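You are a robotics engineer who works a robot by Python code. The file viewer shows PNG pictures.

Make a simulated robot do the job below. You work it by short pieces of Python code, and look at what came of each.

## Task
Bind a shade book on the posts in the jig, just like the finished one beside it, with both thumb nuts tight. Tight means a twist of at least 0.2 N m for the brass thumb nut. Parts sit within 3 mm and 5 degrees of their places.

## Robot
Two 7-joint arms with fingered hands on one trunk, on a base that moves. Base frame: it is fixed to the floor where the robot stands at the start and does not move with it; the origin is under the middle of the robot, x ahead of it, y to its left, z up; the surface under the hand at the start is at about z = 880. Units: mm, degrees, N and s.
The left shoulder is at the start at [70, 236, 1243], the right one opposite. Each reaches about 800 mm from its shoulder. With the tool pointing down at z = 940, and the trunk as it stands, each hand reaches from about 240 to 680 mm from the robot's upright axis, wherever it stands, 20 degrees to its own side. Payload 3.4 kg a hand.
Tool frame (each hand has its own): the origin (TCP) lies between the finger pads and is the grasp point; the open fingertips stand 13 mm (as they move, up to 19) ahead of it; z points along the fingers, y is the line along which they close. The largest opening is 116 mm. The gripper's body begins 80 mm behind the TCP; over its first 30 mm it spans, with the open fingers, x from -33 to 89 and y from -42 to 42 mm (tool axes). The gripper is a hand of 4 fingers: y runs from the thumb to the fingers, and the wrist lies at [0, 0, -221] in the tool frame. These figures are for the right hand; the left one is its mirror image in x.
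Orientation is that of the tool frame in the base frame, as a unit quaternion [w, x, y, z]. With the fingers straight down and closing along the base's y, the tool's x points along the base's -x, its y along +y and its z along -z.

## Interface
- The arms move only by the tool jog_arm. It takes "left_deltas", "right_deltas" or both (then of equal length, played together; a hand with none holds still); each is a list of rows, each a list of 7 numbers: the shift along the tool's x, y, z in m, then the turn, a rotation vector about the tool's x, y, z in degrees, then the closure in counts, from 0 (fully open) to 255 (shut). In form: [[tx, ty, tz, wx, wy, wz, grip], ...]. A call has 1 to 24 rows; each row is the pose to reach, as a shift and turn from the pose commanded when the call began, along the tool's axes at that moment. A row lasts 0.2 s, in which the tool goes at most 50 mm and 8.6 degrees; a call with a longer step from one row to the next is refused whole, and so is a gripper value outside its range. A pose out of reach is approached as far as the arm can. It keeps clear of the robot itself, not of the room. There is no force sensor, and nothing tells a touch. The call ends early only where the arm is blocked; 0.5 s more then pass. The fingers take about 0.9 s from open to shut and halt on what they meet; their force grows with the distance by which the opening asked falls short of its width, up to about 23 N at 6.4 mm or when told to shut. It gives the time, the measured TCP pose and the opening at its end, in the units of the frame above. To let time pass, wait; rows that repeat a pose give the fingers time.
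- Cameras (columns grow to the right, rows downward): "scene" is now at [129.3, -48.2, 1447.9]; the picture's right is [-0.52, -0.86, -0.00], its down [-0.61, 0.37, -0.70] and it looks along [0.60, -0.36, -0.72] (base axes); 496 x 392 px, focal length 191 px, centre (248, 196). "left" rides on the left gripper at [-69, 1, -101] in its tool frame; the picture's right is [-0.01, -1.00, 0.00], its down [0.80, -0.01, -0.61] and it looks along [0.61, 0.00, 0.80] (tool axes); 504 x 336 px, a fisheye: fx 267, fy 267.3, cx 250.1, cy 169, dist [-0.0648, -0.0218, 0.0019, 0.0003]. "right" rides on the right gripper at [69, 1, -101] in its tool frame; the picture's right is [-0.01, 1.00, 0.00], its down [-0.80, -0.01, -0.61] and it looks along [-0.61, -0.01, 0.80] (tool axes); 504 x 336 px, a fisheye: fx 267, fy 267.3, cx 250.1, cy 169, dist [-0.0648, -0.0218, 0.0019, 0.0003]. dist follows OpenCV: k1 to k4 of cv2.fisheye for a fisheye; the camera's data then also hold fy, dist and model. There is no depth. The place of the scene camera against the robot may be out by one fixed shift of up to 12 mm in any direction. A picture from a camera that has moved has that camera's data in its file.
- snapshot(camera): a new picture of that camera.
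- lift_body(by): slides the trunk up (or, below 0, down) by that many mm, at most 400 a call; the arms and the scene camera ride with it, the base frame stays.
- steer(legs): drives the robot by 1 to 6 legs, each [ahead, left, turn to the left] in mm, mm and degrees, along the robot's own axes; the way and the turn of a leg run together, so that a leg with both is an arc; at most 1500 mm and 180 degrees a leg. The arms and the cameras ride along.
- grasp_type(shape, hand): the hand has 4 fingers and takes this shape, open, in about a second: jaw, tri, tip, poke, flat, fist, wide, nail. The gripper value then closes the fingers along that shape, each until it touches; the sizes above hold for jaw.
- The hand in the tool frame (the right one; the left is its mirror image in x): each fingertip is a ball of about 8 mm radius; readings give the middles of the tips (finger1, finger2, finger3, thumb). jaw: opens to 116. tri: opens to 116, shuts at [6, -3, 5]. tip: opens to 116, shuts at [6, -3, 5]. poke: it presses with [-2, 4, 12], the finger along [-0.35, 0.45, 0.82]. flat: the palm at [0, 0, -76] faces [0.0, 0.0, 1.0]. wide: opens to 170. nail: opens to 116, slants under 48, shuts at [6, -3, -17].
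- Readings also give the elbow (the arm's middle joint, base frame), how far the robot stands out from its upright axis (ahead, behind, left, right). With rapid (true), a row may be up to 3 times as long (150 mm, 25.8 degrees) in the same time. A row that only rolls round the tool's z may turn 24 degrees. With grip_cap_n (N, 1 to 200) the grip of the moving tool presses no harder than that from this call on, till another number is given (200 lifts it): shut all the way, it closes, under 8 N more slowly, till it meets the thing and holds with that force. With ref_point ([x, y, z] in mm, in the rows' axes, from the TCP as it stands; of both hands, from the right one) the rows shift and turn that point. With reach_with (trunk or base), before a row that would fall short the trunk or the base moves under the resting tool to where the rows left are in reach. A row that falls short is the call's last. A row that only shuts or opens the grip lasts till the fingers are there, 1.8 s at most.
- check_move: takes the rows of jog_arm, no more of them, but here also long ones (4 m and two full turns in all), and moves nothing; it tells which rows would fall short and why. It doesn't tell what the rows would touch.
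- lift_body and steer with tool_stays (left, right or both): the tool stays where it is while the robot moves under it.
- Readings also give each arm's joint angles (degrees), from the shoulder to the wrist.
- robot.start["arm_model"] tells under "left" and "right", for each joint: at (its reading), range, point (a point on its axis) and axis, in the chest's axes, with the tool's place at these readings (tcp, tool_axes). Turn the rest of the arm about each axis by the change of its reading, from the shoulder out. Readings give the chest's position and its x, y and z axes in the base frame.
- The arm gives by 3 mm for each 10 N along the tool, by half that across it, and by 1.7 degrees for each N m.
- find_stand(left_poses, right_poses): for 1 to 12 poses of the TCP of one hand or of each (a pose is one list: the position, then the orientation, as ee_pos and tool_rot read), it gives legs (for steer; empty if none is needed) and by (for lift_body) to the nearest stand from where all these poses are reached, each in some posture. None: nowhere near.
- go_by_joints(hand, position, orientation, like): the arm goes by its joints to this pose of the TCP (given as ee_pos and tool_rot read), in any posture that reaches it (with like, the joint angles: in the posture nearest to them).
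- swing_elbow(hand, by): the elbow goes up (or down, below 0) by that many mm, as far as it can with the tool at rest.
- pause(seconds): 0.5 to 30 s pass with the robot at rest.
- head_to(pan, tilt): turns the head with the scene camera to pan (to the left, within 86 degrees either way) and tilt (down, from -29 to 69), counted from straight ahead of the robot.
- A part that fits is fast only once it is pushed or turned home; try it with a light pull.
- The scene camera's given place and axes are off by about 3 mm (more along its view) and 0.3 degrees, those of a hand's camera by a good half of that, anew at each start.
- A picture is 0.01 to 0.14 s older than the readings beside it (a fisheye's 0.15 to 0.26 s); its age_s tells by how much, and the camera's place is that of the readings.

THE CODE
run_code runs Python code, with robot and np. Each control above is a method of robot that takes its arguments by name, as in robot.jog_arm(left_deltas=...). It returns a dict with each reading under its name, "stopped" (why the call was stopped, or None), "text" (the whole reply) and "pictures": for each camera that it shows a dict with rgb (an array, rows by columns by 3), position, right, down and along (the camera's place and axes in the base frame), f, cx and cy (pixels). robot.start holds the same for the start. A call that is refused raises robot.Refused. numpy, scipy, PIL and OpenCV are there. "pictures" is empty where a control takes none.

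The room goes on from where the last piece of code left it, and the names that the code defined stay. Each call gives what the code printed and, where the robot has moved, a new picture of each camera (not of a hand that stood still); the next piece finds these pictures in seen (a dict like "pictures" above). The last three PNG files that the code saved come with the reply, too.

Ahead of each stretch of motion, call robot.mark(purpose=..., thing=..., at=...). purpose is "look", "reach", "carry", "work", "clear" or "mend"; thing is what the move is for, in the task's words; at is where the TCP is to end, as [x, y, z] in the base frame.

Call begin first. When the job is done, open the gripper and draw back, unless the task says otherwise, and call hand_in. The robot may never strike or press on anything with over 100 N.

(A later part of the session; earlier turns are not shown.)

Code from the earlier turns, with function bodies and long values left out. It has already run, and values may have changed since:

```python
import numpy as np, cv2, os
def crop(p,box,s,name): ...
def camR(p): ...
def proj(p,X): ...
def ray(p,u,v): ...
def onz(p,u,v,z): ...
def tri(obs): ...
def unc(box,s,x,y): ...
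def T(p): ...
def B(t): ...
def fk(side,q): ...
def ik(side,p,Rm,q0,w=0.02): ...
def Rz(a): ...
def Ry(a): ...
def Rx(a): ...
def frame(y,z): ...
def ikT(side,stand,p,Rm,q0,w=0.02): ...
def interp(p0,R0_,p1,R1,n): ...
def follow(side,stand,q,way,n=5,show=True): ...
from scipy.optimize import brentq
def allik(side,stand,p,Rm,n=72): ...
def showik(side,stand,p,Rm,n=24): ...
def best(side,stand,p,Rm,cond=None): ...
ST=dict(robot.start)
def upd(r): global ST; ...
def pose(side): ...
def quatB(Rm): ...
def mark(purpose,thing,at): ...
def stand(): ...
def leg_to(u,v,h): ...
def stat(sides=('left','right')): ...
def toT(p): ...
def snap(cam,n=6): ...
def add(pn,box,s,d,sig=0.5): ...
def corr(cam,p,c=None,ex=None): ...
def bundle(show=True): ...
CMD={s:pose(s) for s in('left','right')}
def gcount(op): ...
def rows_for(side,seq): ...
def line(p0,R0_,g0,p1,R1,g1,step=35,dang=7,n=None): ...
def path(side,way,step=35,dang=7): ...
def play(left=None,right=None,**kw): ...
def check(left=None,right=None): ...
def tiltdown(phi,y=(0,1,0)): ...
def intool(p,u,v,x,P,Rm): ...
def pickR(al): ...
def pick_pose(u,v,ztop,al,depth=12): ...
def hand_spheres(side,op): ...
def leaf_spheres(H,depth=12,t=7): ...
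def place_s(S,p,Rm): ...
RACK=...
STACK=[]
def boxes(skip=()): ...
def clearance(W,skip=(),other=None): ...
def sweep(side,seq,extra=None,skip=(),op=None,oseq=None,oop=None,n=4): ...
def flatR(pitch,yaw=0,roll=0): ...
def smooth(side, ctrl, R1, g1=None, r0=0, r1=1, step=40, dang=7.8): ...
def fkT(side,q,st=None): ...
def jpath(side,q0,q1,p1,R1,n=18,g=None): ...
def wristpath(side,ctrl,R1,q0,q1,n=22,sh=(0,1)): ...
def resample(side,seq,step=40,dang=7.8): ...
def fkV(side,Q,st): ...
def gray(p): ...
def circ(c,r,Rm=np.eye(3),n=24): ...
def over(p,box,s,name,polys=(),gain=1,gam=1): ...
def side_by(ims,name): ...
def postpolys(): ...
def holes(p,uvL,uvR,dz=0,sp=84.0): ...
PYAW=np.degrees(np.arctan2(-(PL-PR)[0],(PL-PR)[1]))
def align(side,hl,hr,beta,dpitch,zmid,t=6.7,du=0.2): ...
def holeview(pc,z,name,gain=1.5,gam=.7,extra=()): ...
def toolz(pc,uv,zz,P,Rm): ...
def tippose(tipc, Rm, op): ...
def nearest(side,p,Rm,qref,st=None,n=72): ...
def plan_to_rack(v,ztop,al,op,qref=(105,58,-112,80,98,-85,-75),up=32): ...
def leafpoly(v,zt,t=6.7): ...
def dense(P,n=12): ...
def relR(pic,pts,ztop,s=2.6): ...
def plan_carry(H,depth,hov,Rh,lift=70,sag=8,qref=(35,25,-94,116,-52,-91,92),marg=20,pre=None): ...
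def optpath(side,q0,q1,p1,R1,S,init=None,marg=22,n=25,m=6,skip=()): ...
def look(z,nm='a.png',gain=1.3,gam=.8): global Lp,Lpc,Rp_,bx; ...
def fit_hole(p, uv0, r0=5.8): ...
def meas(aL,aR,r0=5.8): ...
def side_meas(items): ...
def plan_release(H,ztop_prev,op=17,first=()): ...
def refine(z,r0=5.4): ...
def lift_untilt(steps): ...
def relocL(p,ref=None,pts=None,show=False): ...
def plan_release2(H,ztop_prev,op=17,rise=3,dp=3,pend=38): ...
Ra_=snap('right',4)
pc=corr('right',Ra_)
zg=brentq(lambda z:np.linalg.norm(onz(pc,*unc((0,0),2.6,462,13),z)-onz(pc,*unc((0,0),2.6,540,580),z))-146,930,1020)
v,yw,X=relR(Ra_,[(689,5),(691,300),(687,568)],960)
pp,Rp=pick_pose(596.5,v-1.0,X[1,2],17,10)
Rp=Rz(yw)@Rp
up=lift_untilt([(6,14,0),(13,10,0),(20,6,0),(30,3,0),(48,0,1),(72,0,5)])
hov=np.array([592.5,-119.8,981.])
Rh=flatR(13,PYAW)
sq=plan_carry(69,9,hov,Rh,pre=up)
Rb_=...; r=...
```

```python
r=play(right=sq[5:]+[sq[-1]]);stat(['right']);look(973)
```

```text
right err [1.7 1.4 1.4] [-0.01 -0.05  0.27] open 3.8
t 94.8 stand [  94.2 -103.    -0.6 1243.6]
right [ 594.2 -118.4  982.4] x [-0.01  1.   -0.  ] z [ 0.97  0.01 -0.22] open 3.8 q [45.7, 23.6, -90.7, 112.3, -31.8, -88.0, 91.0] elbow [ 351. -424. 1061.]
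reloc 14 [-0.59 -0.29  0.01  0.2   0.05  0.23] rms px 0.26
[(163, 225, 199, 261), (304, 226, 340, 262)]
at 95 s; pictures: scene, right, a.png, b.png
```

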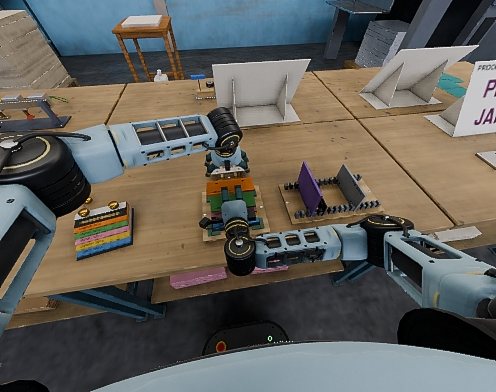

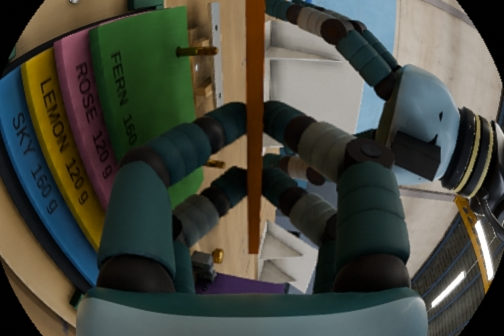

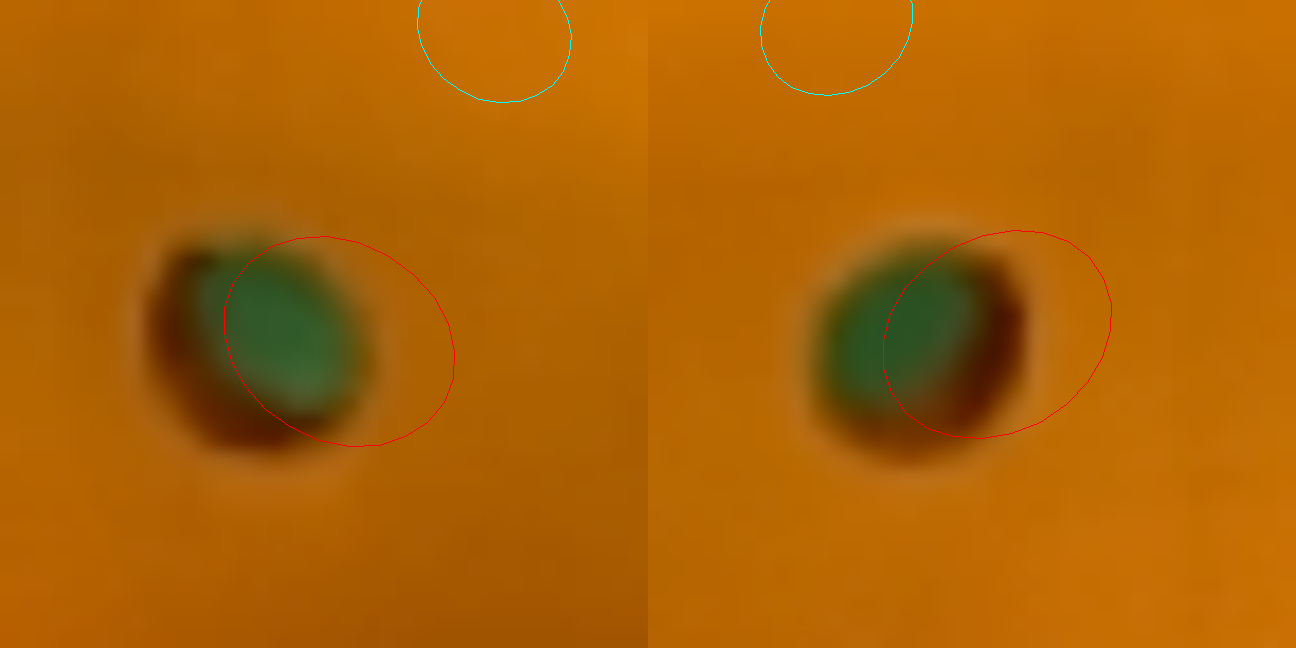

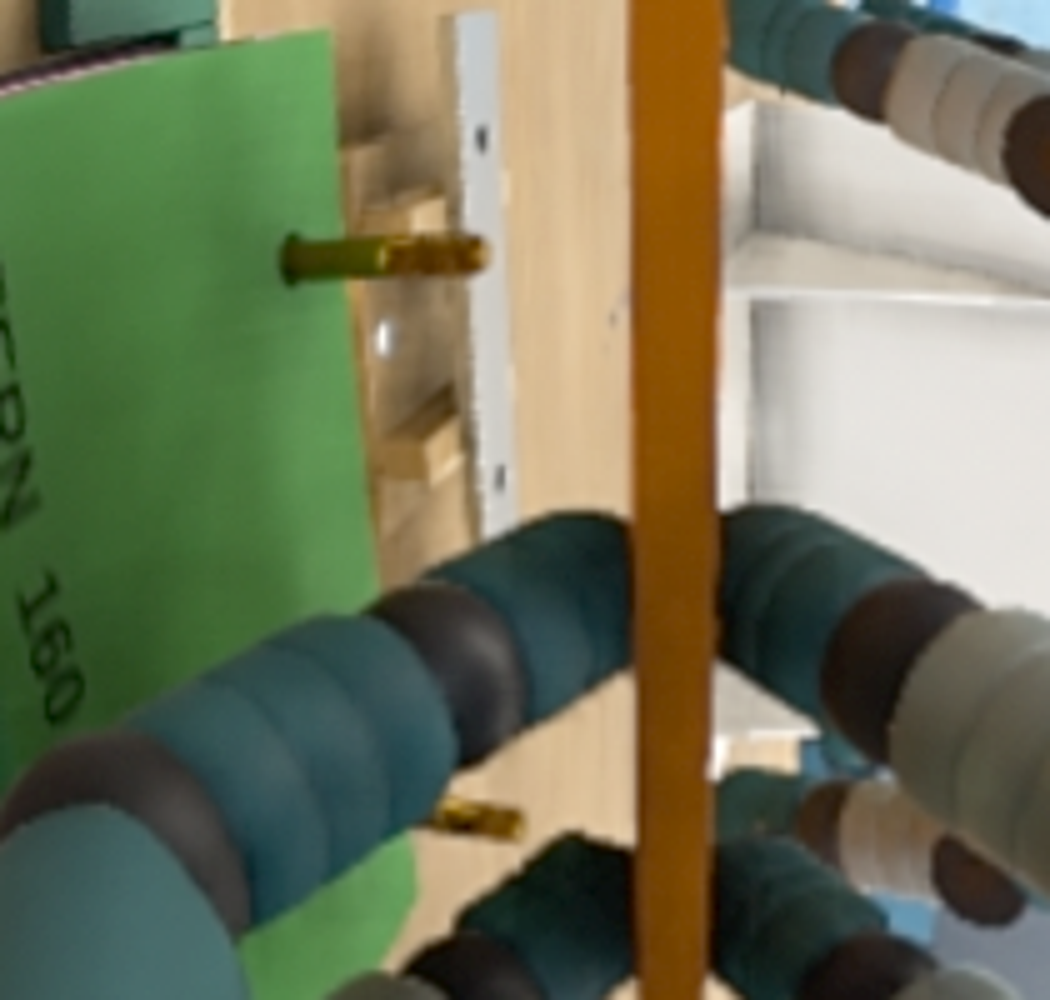

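```python
hl,hr=meas((260,345),(918,350))
side_meas([('tip',(488,255),55),('near under',(632,200),-4),('near top',(718,200),-4),('green top',(290,258),61)])
p1,R1_=align('right',hl,hr,13.5,0.5,954.5,du=0.6)
sq=path('right',[(p1,R1_)],step=6);r=play(right=sq+[sq[-1]])
hl,hr=refine(957.8);print(CMD['right'][0])
```

```text
[176.97 243.69] (array([176.7 , 243.82]), (11.2, 12.8)) [318.53 244.97] (array([318.62, 245.04]), (11.0, 12.6))
by eye (array([641.7 , -74.16, 973.07]), array([ 642.52, -158.16,  973.07])) fit (array([641.83, -74.11, 973.47]), array([ 642.69, -158.1 ,  973.47]))
tip [ 37.7 -20.3  55. ]
near under [53.3 -2.2 -4. ]
near top [53.3  4.  -4. ]
green top [ 38.3 -46.2  61. ]
hole mid [ 641.4  -116.13  970.01] off [-1.65  2.77 15.51] yaw err -0.04
right err [ 0.   0.6 -0.5] [0.18 0.01 0.25] open 3.9
reloc 14 [-0.8  -0.15 -0.04  0.17 -0.03  0.24] rms px 0.26
[(168, 214, 204, 250), (299, 215, 335, 251)]
(array([187.15, 230.88]), (10.9, 11.0)) (array([318.53, 231.4 ]), (10.6, 11.2))
[643.57 -77.38 958.14] [ 644.48 -161.37  958.14]
[ 594.25 -122.6   965.92]
at 96 s; pictures: scene, right, a.png, b.png
```

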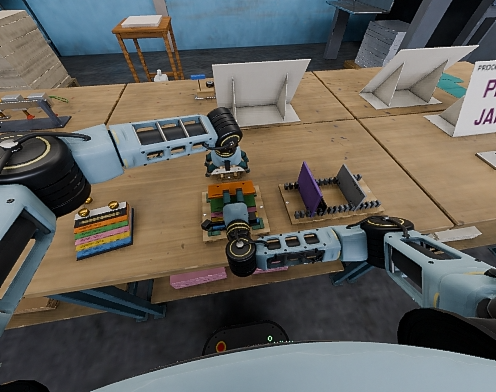

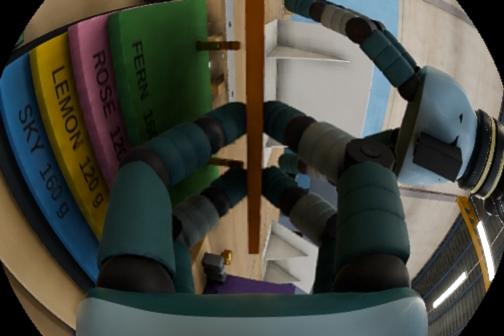

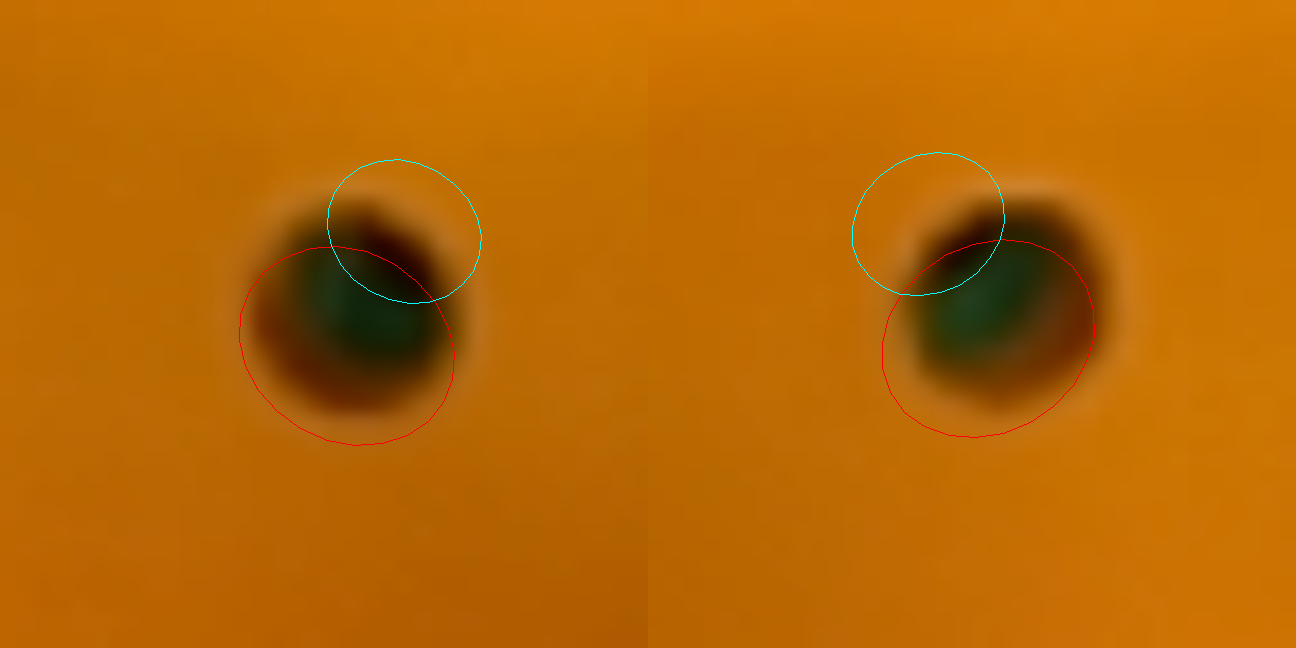

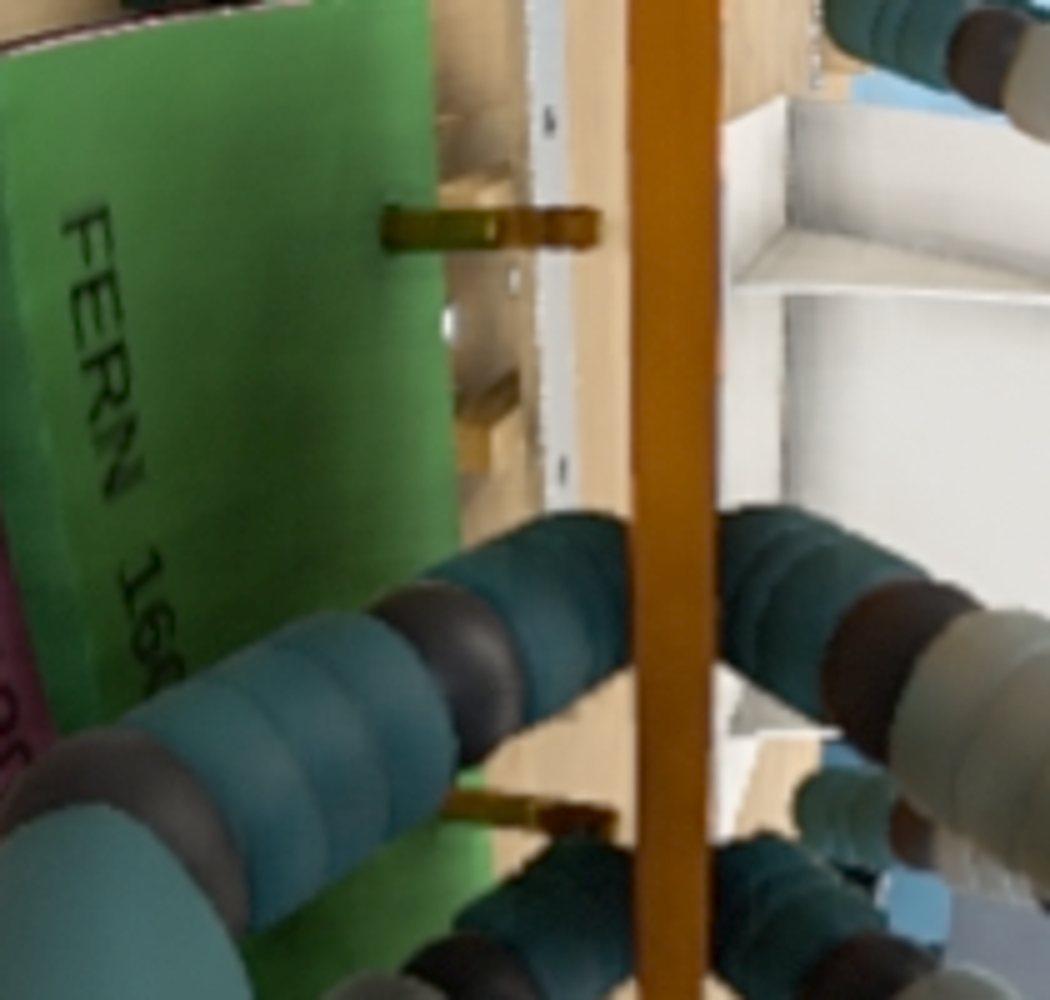

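```python
STACK[-1]=(84.5,6.6,921.4);STACK[-2]=(100,6.6,914.8)
p0,R0c=CMD['right']
sq=path('right',[(p0+[-0.1,0.4,-3],None,None,3),(p0+[-0.3,0.4,-10],None,None,2.4)]);sweep('right',sq,op=4)
r=play(right=sq);stat(['right']);look(947.7)
```

```text
clear: [('st2', (1.0, 4)), ('st3', (3.2, 4)), ('st1', (5.5, 4)), ('st0', (12.2, 4))]
right err [-0.5  1.5  0.5] [0.18 0.01 0.25] open 3.9
t 97.2 stand [  94.3 -103.    -0.6 1243.7]
right [ 593.4 -120.7  956.4] x [-0.02  1.    0.  ] z [ 0.97  0.02 -0.23] open 3.9 q [44.6, 23.5, -92.4, 109.0, -33.2, -86.2, 94.2] elbow [ 347. -425. 1052.]
reloc 14 [-0.9   0.02 -0.17  0.17 -0.09  0.17] rms px 0.22
[(172, 208, 208, 244), (296, 209, 332, 245)]
at 97 s; pictures: scene, right, a.png, b.png
```

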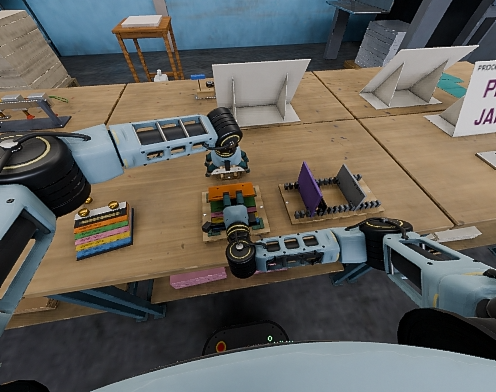

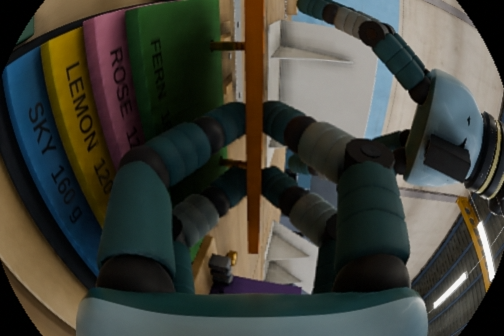

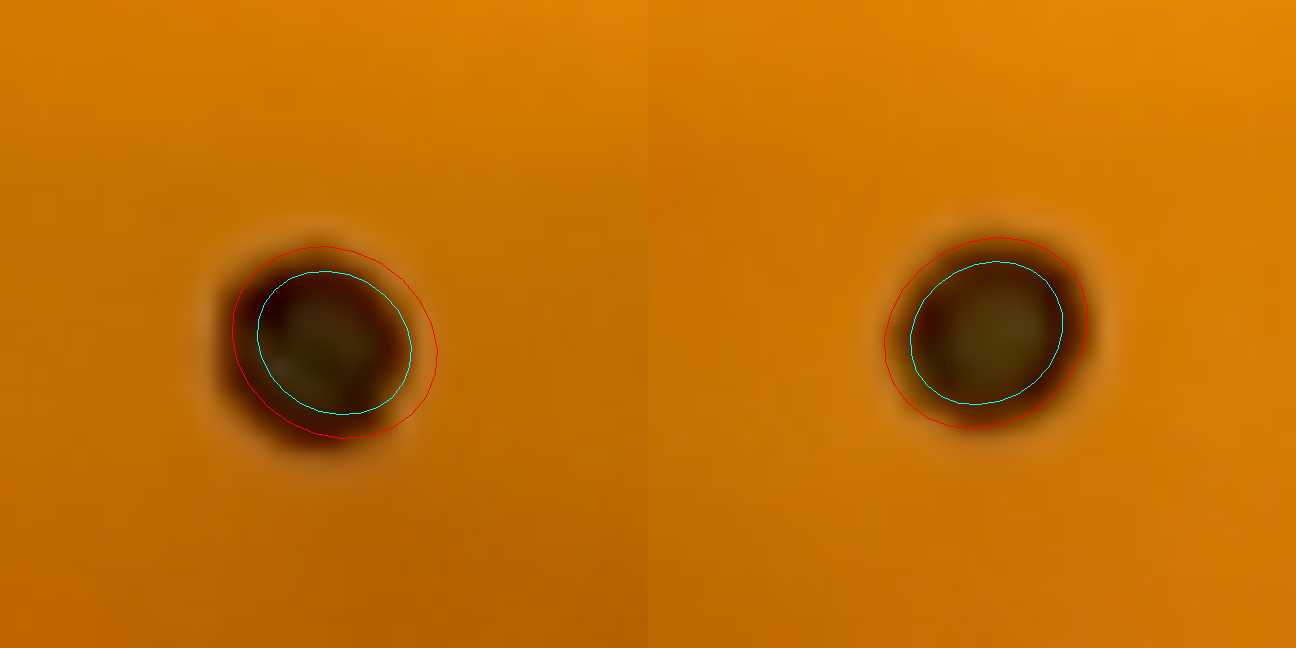

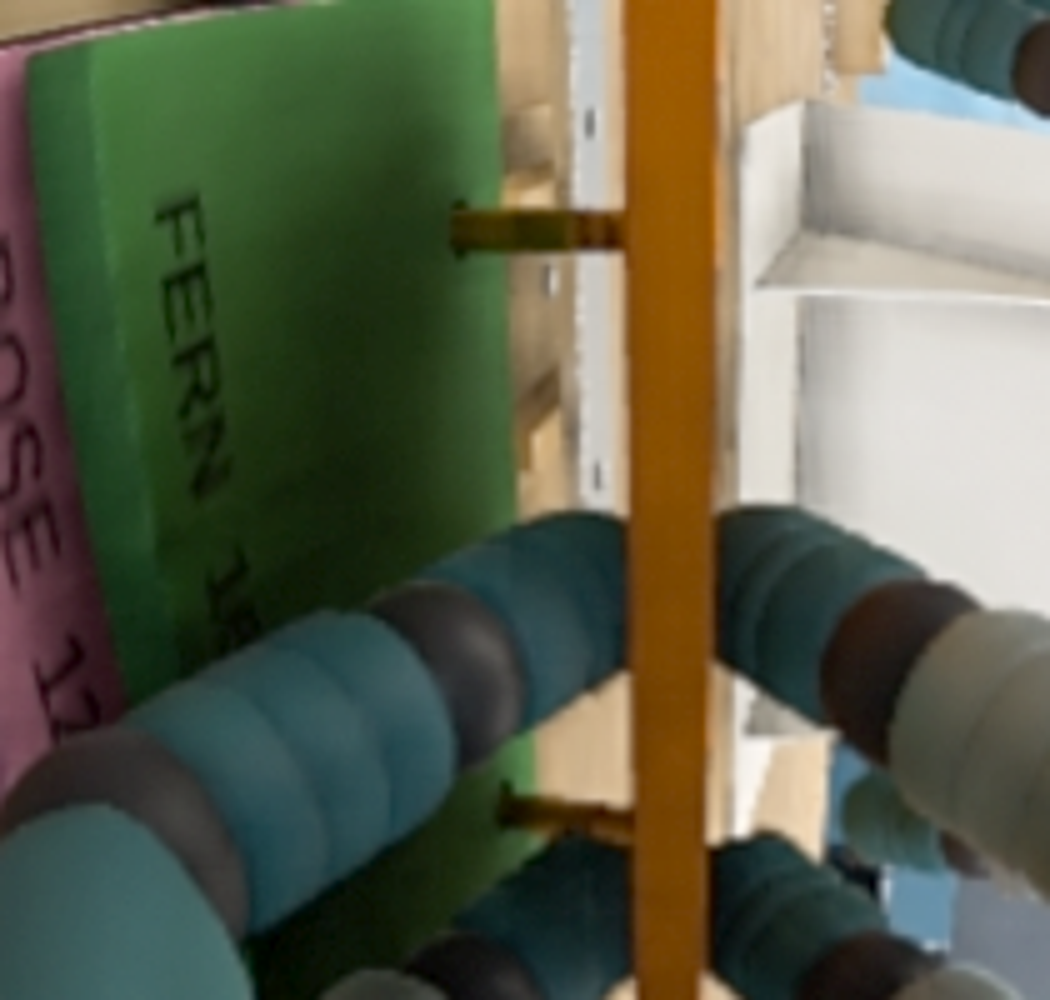

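```python
sq,n=plan_release2(69,921.4,rise=2.5,dp=3.5);r=check(right=sq)
if 'every row is in reach' in r['text']:
    r=play(right=sq[:n])
    R9=snap('right',4);over(R9,(0,0,504,336),2.4,'b.png',gain=1.3,gam=.7)
    L9=snap('left',4);over(L9,(110,130,390,300),4,'a.png',gain=1.3,gam=.8)
```

```text
clear: [('st3', (2.5, 9)), ('st2', (5.2, 0)), ('st1', (7.5, 1)), ('st0', (14.2, 1))]
every row is in reach
right fingertips at the last pose, as now bent (base frame): [[510.0, -310.0, 953.0], [496.0, -346.0, 953.0], [487.0, -342.0, 940.0], [500.0, -308.0, 940.0]]
right err [-1.3 -0.1  0.1] [ 0.09  0.36 -0.03] open 17.3
at 99 s; pictures: scene, right, b.png, a.png
```

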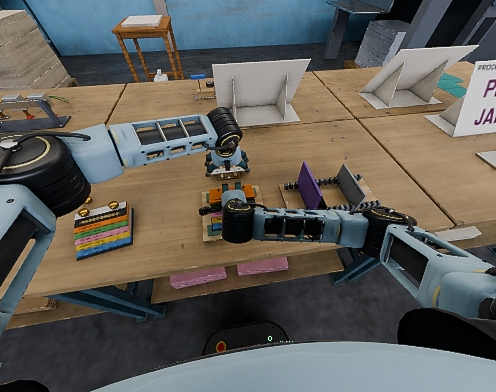

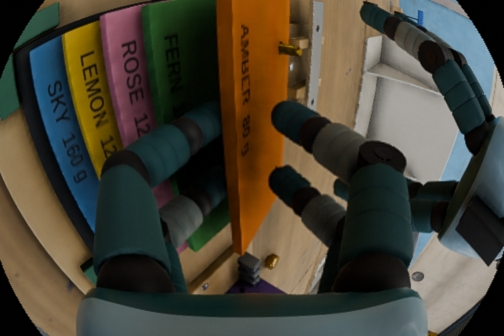

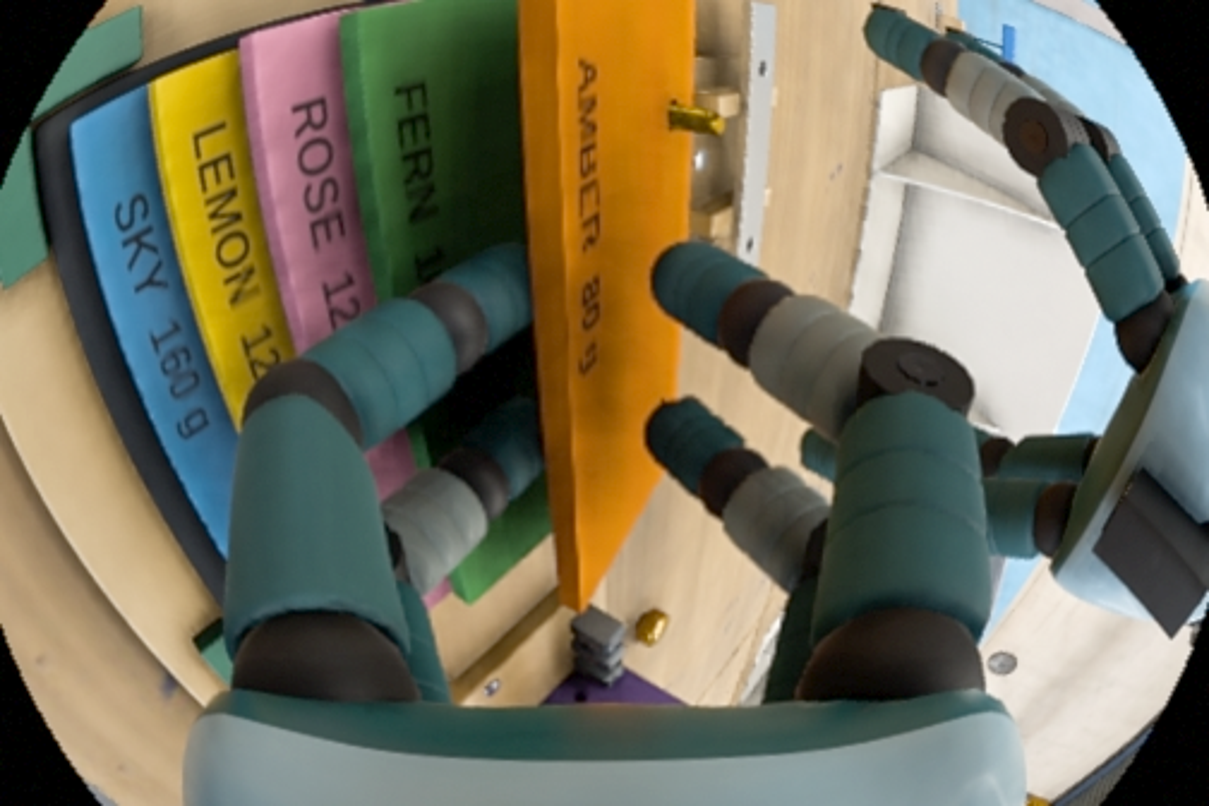

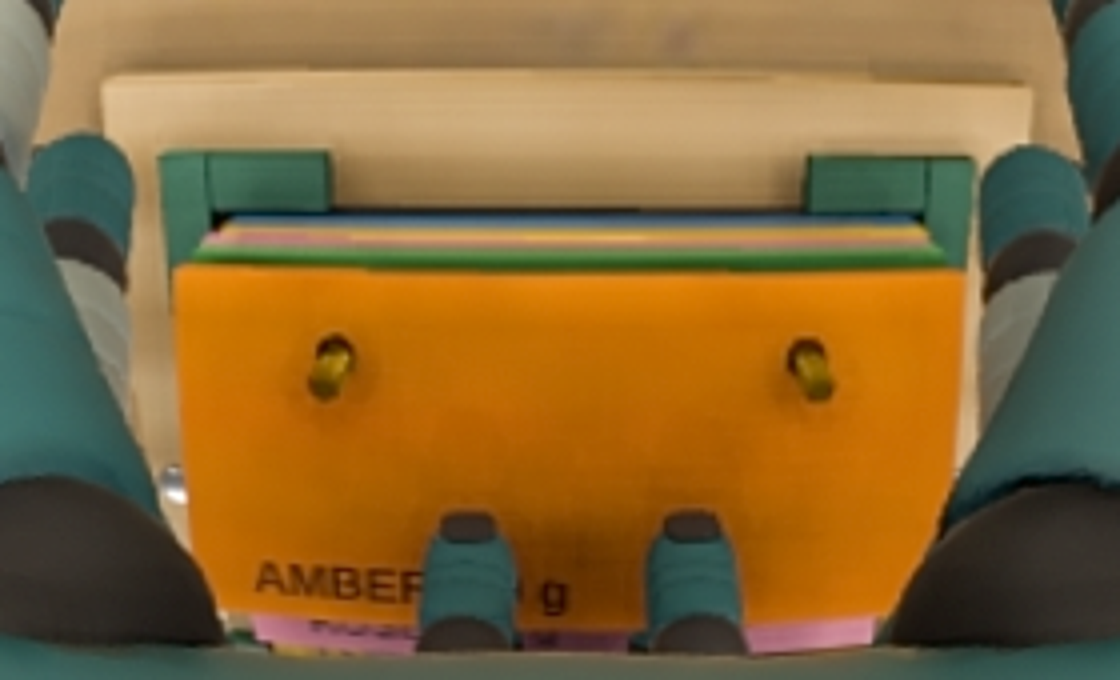

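```python
mark('clear','orange leaf',sq[-1][0])
r=play(right=sq[n:]);STACK.append((69,6.5,927.9))
R9=snap('right',4);over(R9,(0,0,504,336),2.4,'b.png',gain=1.3,gam=.7)
L9=snap('left',4);over(L9,(110,130,390,300),4,'a.png',gain=1.3,gam=.8)
for p_ in (14,17,20,23,26):
    Rm=flatR(p_,PYAW)
    for dep in (7,9):
        zh=5-dep+52-15;f=lambda z:min(v for k,v in clearance(place_s(hand_spheres('right',3),np.array([642.5-zh*np.cos(np.radians(p_)),-119,z]),Rm)).items() if k.startswith('st'))-0.7
        z=brentq(f,945,975);print(p_,dep,round(z,1),'underside',round(z-zh*np.sin(np.radians(p_))-2.3,1))
RACK['title']=(-405.5,944)
sq,pp,Rp=plan_to_rack(-405.5,944,-33,18,qref=(70,80,-60,110,90,-60,-60),up=40);r=check(right=sq[:24])
```

```text
right err [0.8 0.1 0.8] [0.01 0.24 0.  ] open 17.4
14 7 960.8 underside 950.1
14 9 962.1 underside 951.8
17 7 957.5 underside 945.0
17 9 959.2 underside 947.2
20 7 955.4 underside 941.1
20 9 956.2 underside 942.6
23 7 954.2 underside 938.2
23 9 954.2 underside 939.0
26 7 953.0 underside 935.3
26 9 953.0 underside 936.3
[ 46.2  23.4 -80.6 115.3  -1.9 -90.4  80.7] [ 61.93  62.38 -65.25  78.28 110.34 -80.47 -80.83]
[ 59.  62. -62.  78. 109. -81. -80.]
[ 583. -145.  968.] [ 0.74  0.07 -0.67] [ 48.  30. -75. 121.   8. -87.  70.]
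[ 595. -193.  991.] [ 0.62  0.19 -0.77] [ 50.  43. -65. 124.  32. -78.  46.]
[ 602. -243. 1012.] [ 0.49  0.28 -0.83] [ 52.  53. -57. 121.  55. -72.  20.]
[ 605. -295. 1036.] [ 0.35  0.36 -0.87] [ 56.  60. -53. 113.  78. -72.  -9.]
[ 605. -354. 1052.] [ 0.21  0.44 -0.87] [ 61.  65. -54. 100.  97. -77. -39.]
[ 600. -406. 1022.] [ 0.07  0.52 -0.85] [ 63.  65. -60.  85. 108. -81. -68.]
12
clear: [('st3', (8.6, 0)), ('purple', (9.2, 11)), ('st4', (9.5, 0)), ('title', (13.6, 11))]
every row is in reach
right fingertips at the last pose, as now bent (base frame): [[395.0, -576.0, 981.0], [430.0, -590.0, 981.0], [420.0, -615.0, 963.0], [385.0, -601.0, 964.0]]
at 100 s; pictures: scene, right, b.png, a.png
```

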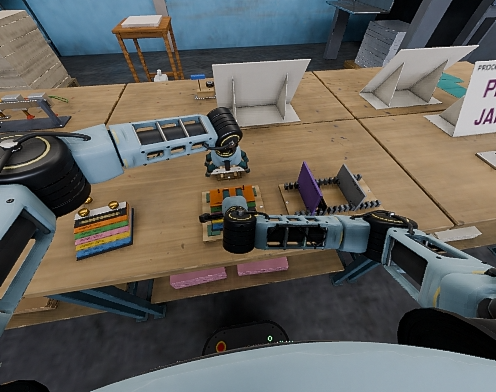

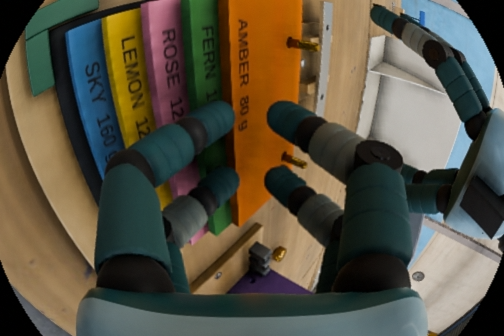

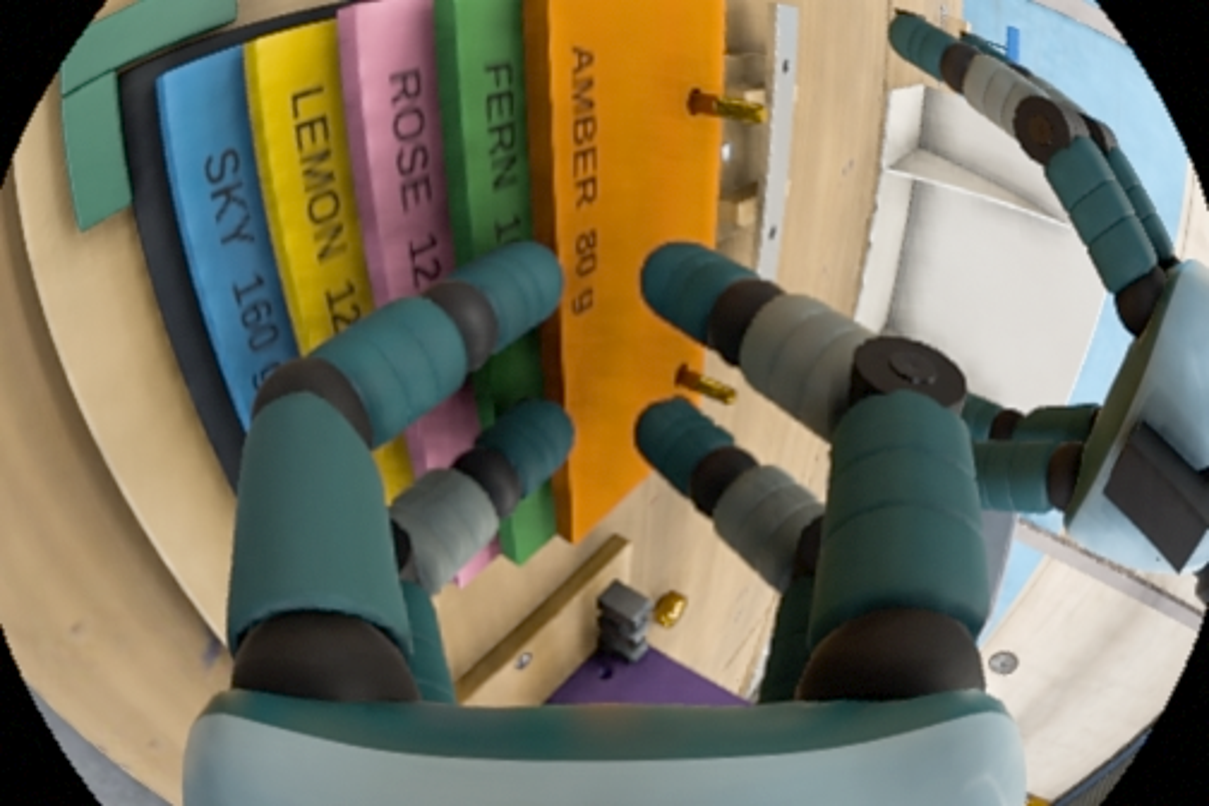

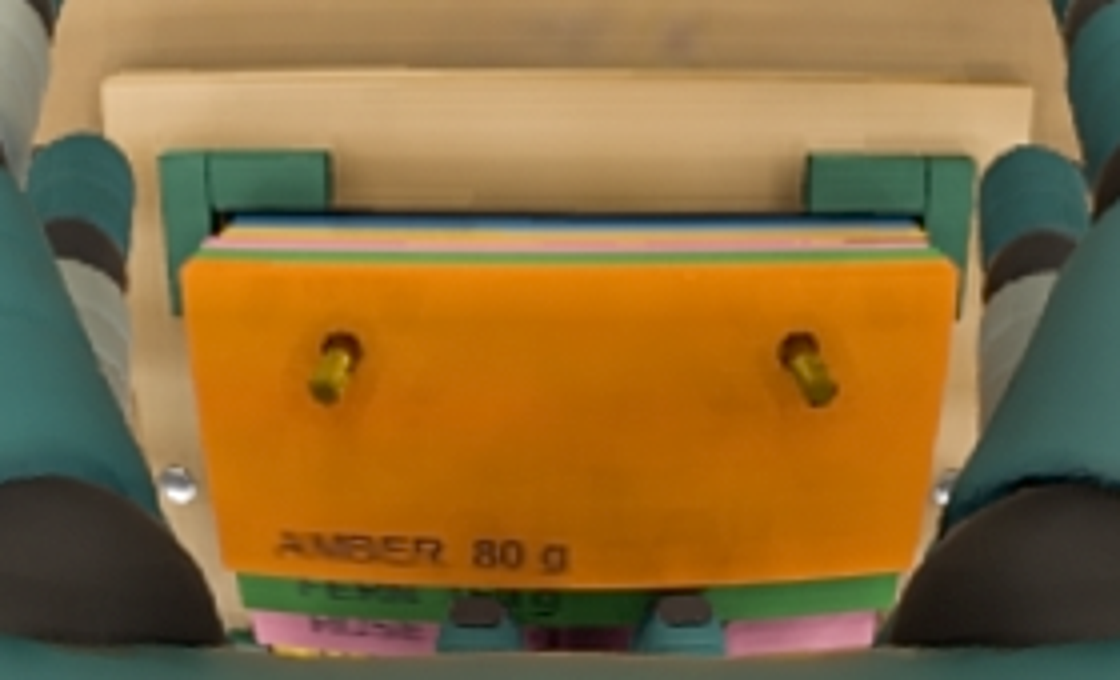

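```python
def halve(seq,k):
    out=list(seq[:-k]);prev=seq[-k-1]
    for e in seq[-k:]: out+=line(*prev,*e,n=2);prev=e
    return out
sq=halve(sq,3);sweep('right',sq)
mark('reach','black title leaf',pp)
r=play(right=sq);stat(['right'])
Ra_=snap('right',4)
over(corr('right',Ra_),(0,0,504,336),2.6,'a.png',[(dense(leafpoly(*RACK[k],t=5 if k=='title' else 6.7)),'red') for k in RACK],gain=1.3,gam=.7)
```

```text
clear: [('st3', (8.6, 0)), ('purple', (9.2, 13)), ('st4', (9.5, 0)), ('title', (13.6, 14))]
right err [ 1.7 -1.6  2.1] [ 0.13  0.06 -0.24] open 18.6
t 103.8 stand [  94.2 -103.    -0.6 1243.4]
right [ 598.2 -409.8  978.3] x [-1.  0.  0.] z [ 0.    0.55 -0.84] open 18.6 q [58.0, 63.2, -59.8, 81.0, 108.6, -81.4, -78.9] elbow [ 292. -573. 1179.]
at 104 s; pictures: scene, right, a.png
```

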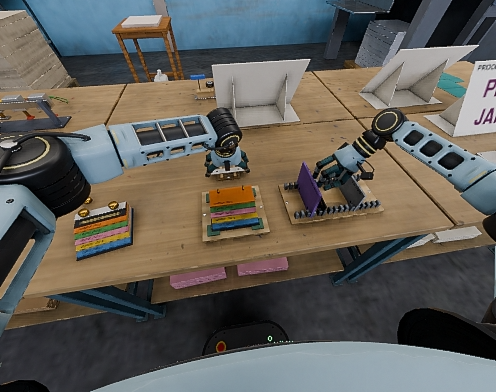

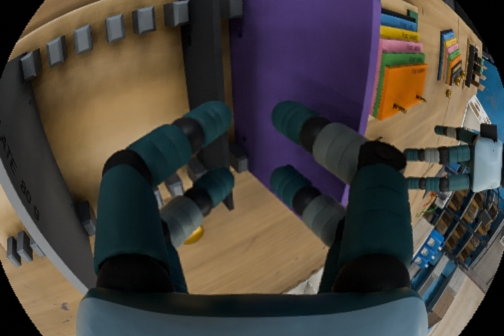

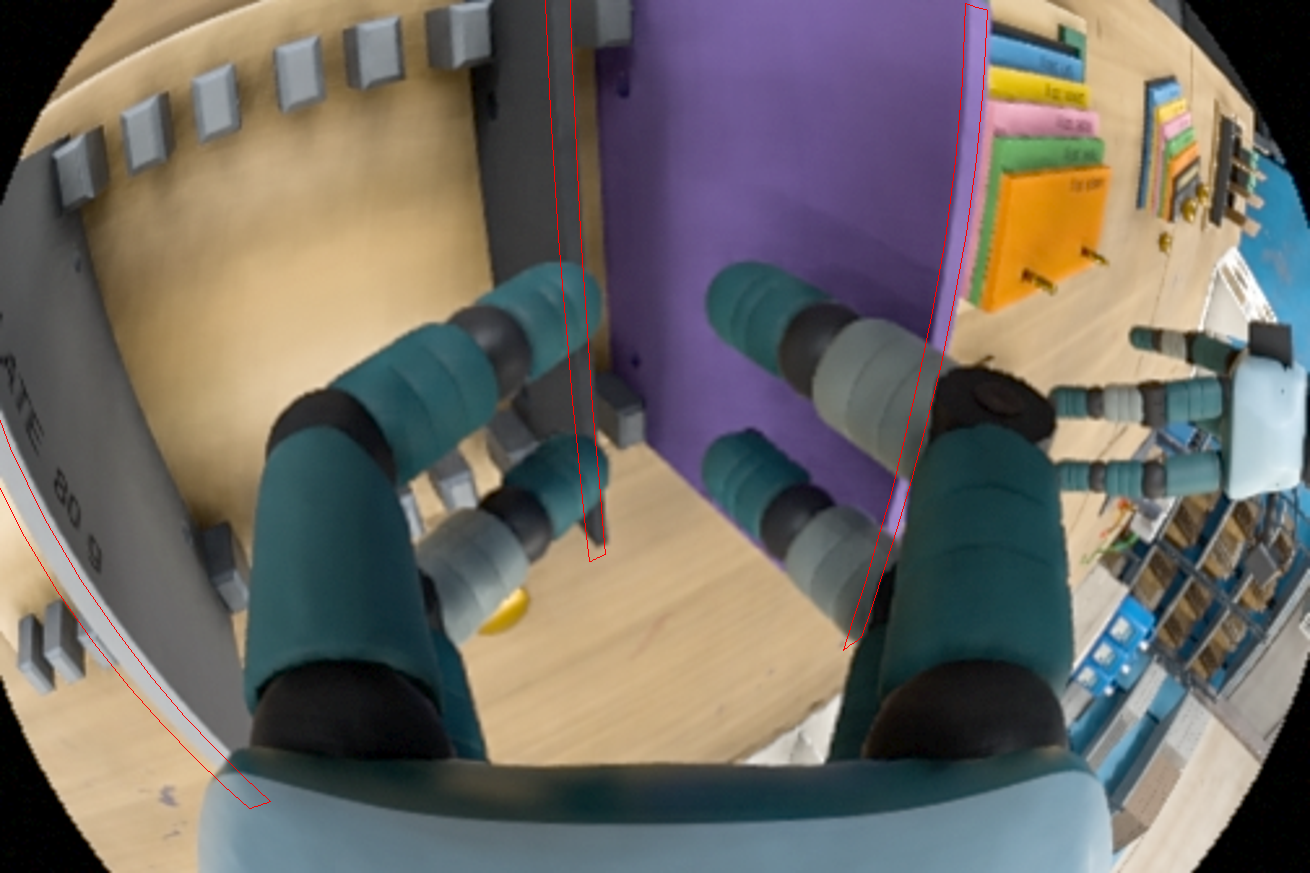

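```python
pc=corr('right',Ra_);u=lambda x,y:unc((0,0),2.6,x,y)
print('foot',[onz(pc,*u(*xy),892).round(1) for xy in[(471,75),(482,180),(493,275)]],'hole',onz(pc,*u(492,103),907))
print('purple foot',[onz(pc,*u(*xy),892).round(1) for xy in[(598,60),(602,200),(610,350)]],'hole',onz(pc,*u(624,80),907),onz(pc,*u(634,362),907))
def onv(p,uv,v):
    d=ray(p,*uv);return p['position']+d*(v-p['position'][1])/d[1]
over(Ra_,(170,0,260,220),6,'a.png',gain=2.2,gam=.7)
for v in(-408.5,-407.5,-406.5): print(v,[onv(pc,u(*xy),v).round(1) for xy in[(549,5),(553,130),(559,250)]])
```

```text
foot [array([ 545.6, -405.8,  892. ]), array([ 575.4, -405.3,  892. ]), array([ 603.7, -405.2,  892. ])] hole [ 552.21 -406.06  907.  ]
purple foot [array([ 546.3, -369. ,  892. ]), array([ 589.3, -369.4,  892. ]), array([ 640.4, -369.1,  892. ])] hole [ 551.07 -369.76  907.  ] [ 637.53 -369.23  907.  ]
-408.5 [array([ 528.5, -408.5,  946.7]), array([ 553.8, -408.5,  945.9]), array([ 579.1, -408.5,  944.9])]
-407.5 [array([ 528.5, -407.5,  944.6]), array([ 554.3, -407.5,  943.7]), array([ 580.1, -407.5,  942.8])]
-406.5 [array([ 528.5, -406.5,  942.4]), array([ 554.7, -406.5,  941.6]), array([ 581. , -406.5,  940.6])]
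at 104 s; pictures: a.png
```

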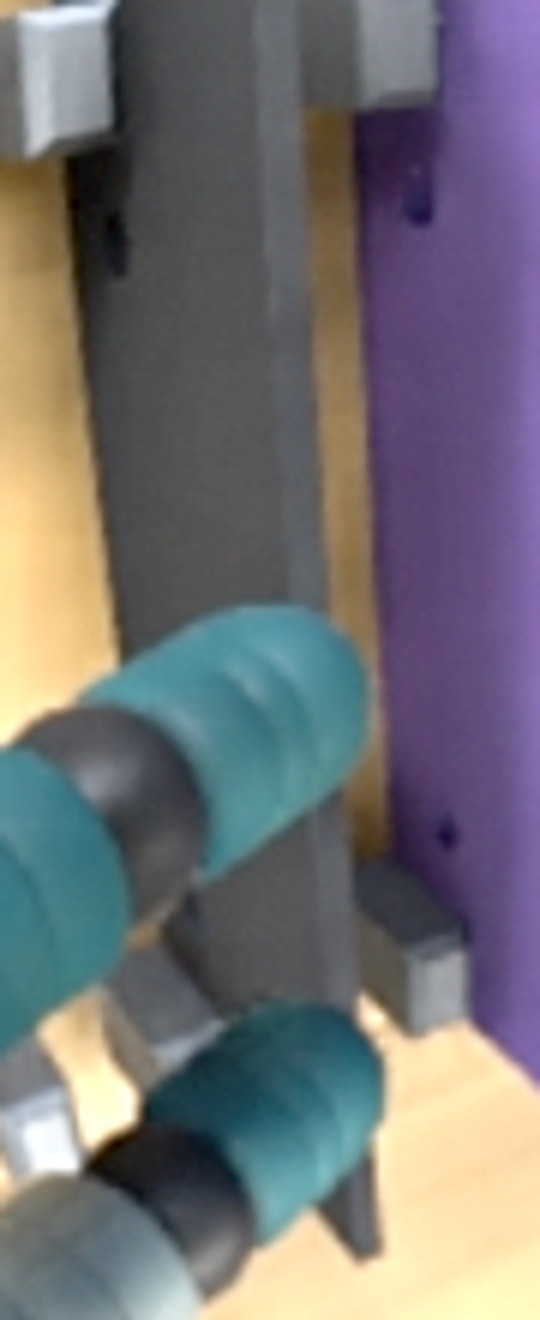

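```python
d=ray(pc,*unc((170,0),6,371,1256));Xf=pc['position']+d*(667.3-pc['position'][0])/d[0];print('far corner',Xf)
v,yw,X=relR(Ra_,[(170*2.6+275/6*2.6,3),(170*2.6+305/6*2.6,590/6*2.6),(170*2.6+371/6*2.6,1256/6*2.6)],942.5)
pp,Rp=pick_pose(X[-1,0]-73,v-0.9,X[1,2],-31,11);Rp=Rz(0.7)@Rp;print(pp)
sq=path('right',[(pp+[0,0,24],Rp),(pp,Rp,None,8)],step=10);sq.append((pp,Rp,255))
sweep('right',sq[:-1],skip=('title',))
r=play(right=sq);stat(['right']);print(ST['right_fingertips'])
Rb_=snap('right',4);over(Rb_,(0,0,504,336),2.6,'a.png',gain=1.5,gam=.7)
```

```text
far corner [ 667.3  -402.52  942.17]
[[526.6, -402.8, 940.3], [580.6, -402.6, 940.4], [665.4, -400.8, 940.4]] V -402.0 yaw 0.86
[ 592.42 -405.48  933.65]
clear: [('purple', (3.6, 4)), ('rack', (20.6, 4)), ('slots', (26.0, 4)), ('gray', (29.8, 4))]
right err [ 2.  -3.1 -2.9] [ 0.01 -0.    0.02] open 4.9
t 106.4 stand [  94.2 -103.1   -0.6 1243.4]
right [ 594.5 -408.6  930.7] x [-1.   -0.01 -0.  ] z [-0.01  0.52 -0.86] open 4.9 q [54.1, 61.5, -61.3, 80.0, 105.2, -77.3, -81.3] elbow [ 292. -570. 1169.]
[[19.3, 8.8, 2.7], [-18.8, 7.9, 3.4], [-19.0, -8.1, 2.8], [18.6, -7.0, 3.1]]
at 106 s; pictures: scene, right, a.png
```

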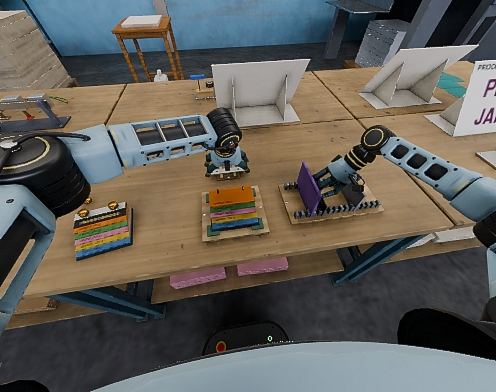

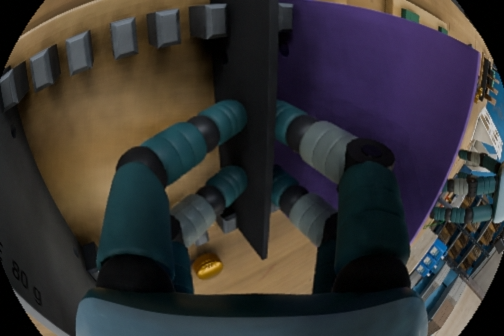

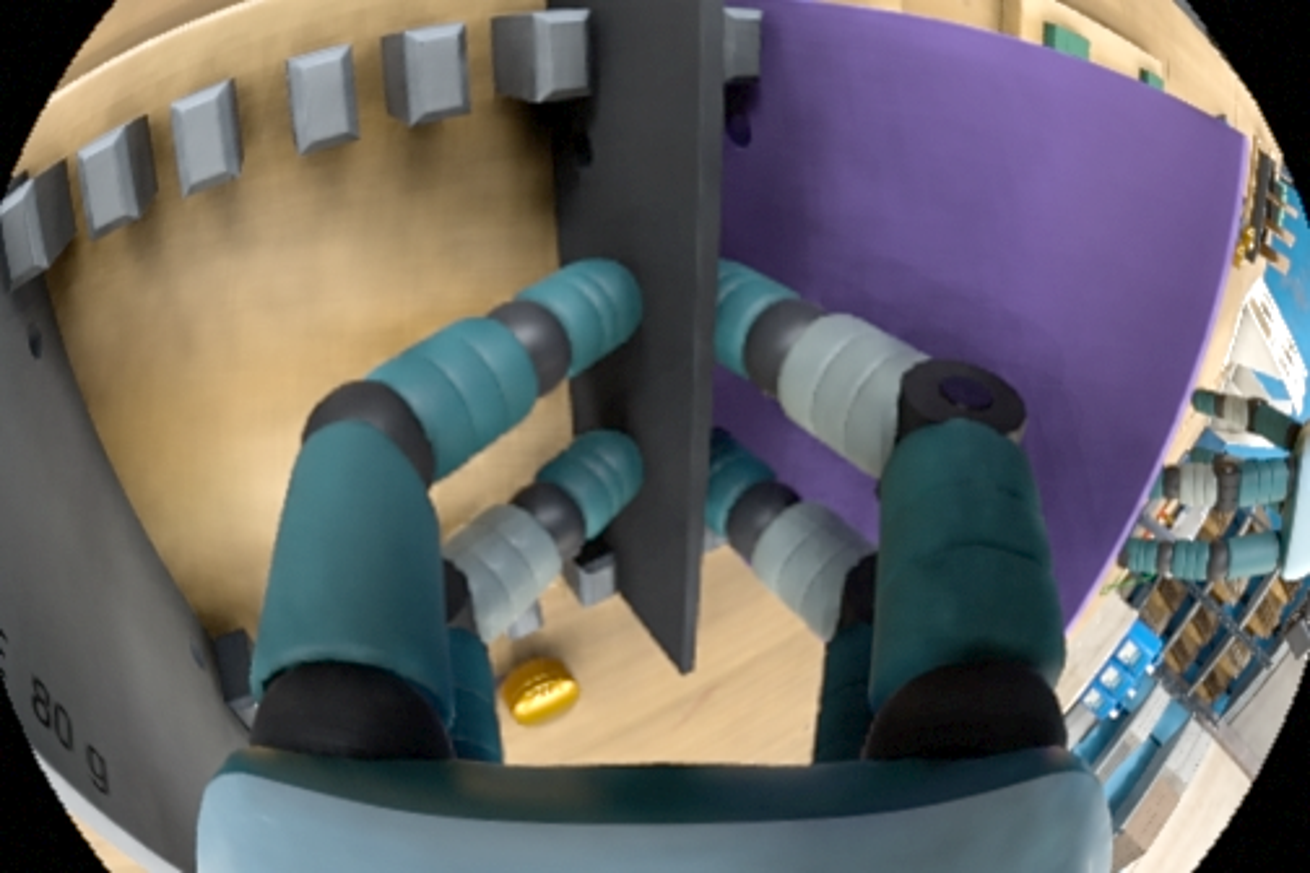

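```python
pc=corr('right',Rb_);pr,Rr=pose('right')
for zz in(-5,-7,-9,-11): print(zz,[toolz(pc,u(*xy),zz,pr,Rr).round(1) for xy in[(710,10),(707,300),(687,672)]])
print([onz(pc,*u(*xy),942.3).round(1) for xy in[(710,10),(707,300),(687,672)]],pr+3*Rr[:,2])
for p_ in (20,23,26,29):
    Rm=flatR(p_,PYAW)
    for dep in (10,14):
        zh=5-dep+50.5-15;f=lambda z:min(v for k,v in clearance(place_s(hand_spheres('right',2),np.array([642.5-zh*np.cos(np.radians(p_)),-119,z]),Rm)).items() if k.startswith('st'))-0.7
        z=brentq(f,945,975);print(p_,dep,round(z,1),'underside',round(z-zh*np.sin(np.radians(p_))-2.0,1))
```

```text
-5 [array([67.7,  9.7, -5. ]), array([22. ,  9.8, -5. ]), array([-78.4,   8.9,  -5. ])]
-7 [array([67.7,  9.5, -7. ]), array([23. ,  9.6, -7. ]), array([-75.3,   8.7,  -7. ])]
-9 [array([67.7,  9.4, -9. ]), array([24. ,  9.5, -9. ]), array([-72.3,   8.6,  -9. ])]
-11 [array([ 67.7,   9.2, -11. ]), array([ 24.9,   9.3, -11. ]), array([-69.3,   8.4, -11. ])]
[array([ 526.7, -405.4,  942.3]), array([ 571. , -404.7,  942.3]), array([ 667.7, -404.5,  942.3])] [ 594.44 -407.02  928.13]
20 10 957.5 underside 945.1
20 14 958.4 underside 947.3
23 10 955.0 underside 941.1
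23 14 956.2 underside 943.9
26 10 953.2 underside 937.8
26 14 954.5 underside 940.9
29 10 951.4 underside 934.7
29 14 952.8 underside 938.0
at 106 s; pictures: none, as the robot has not moved
```

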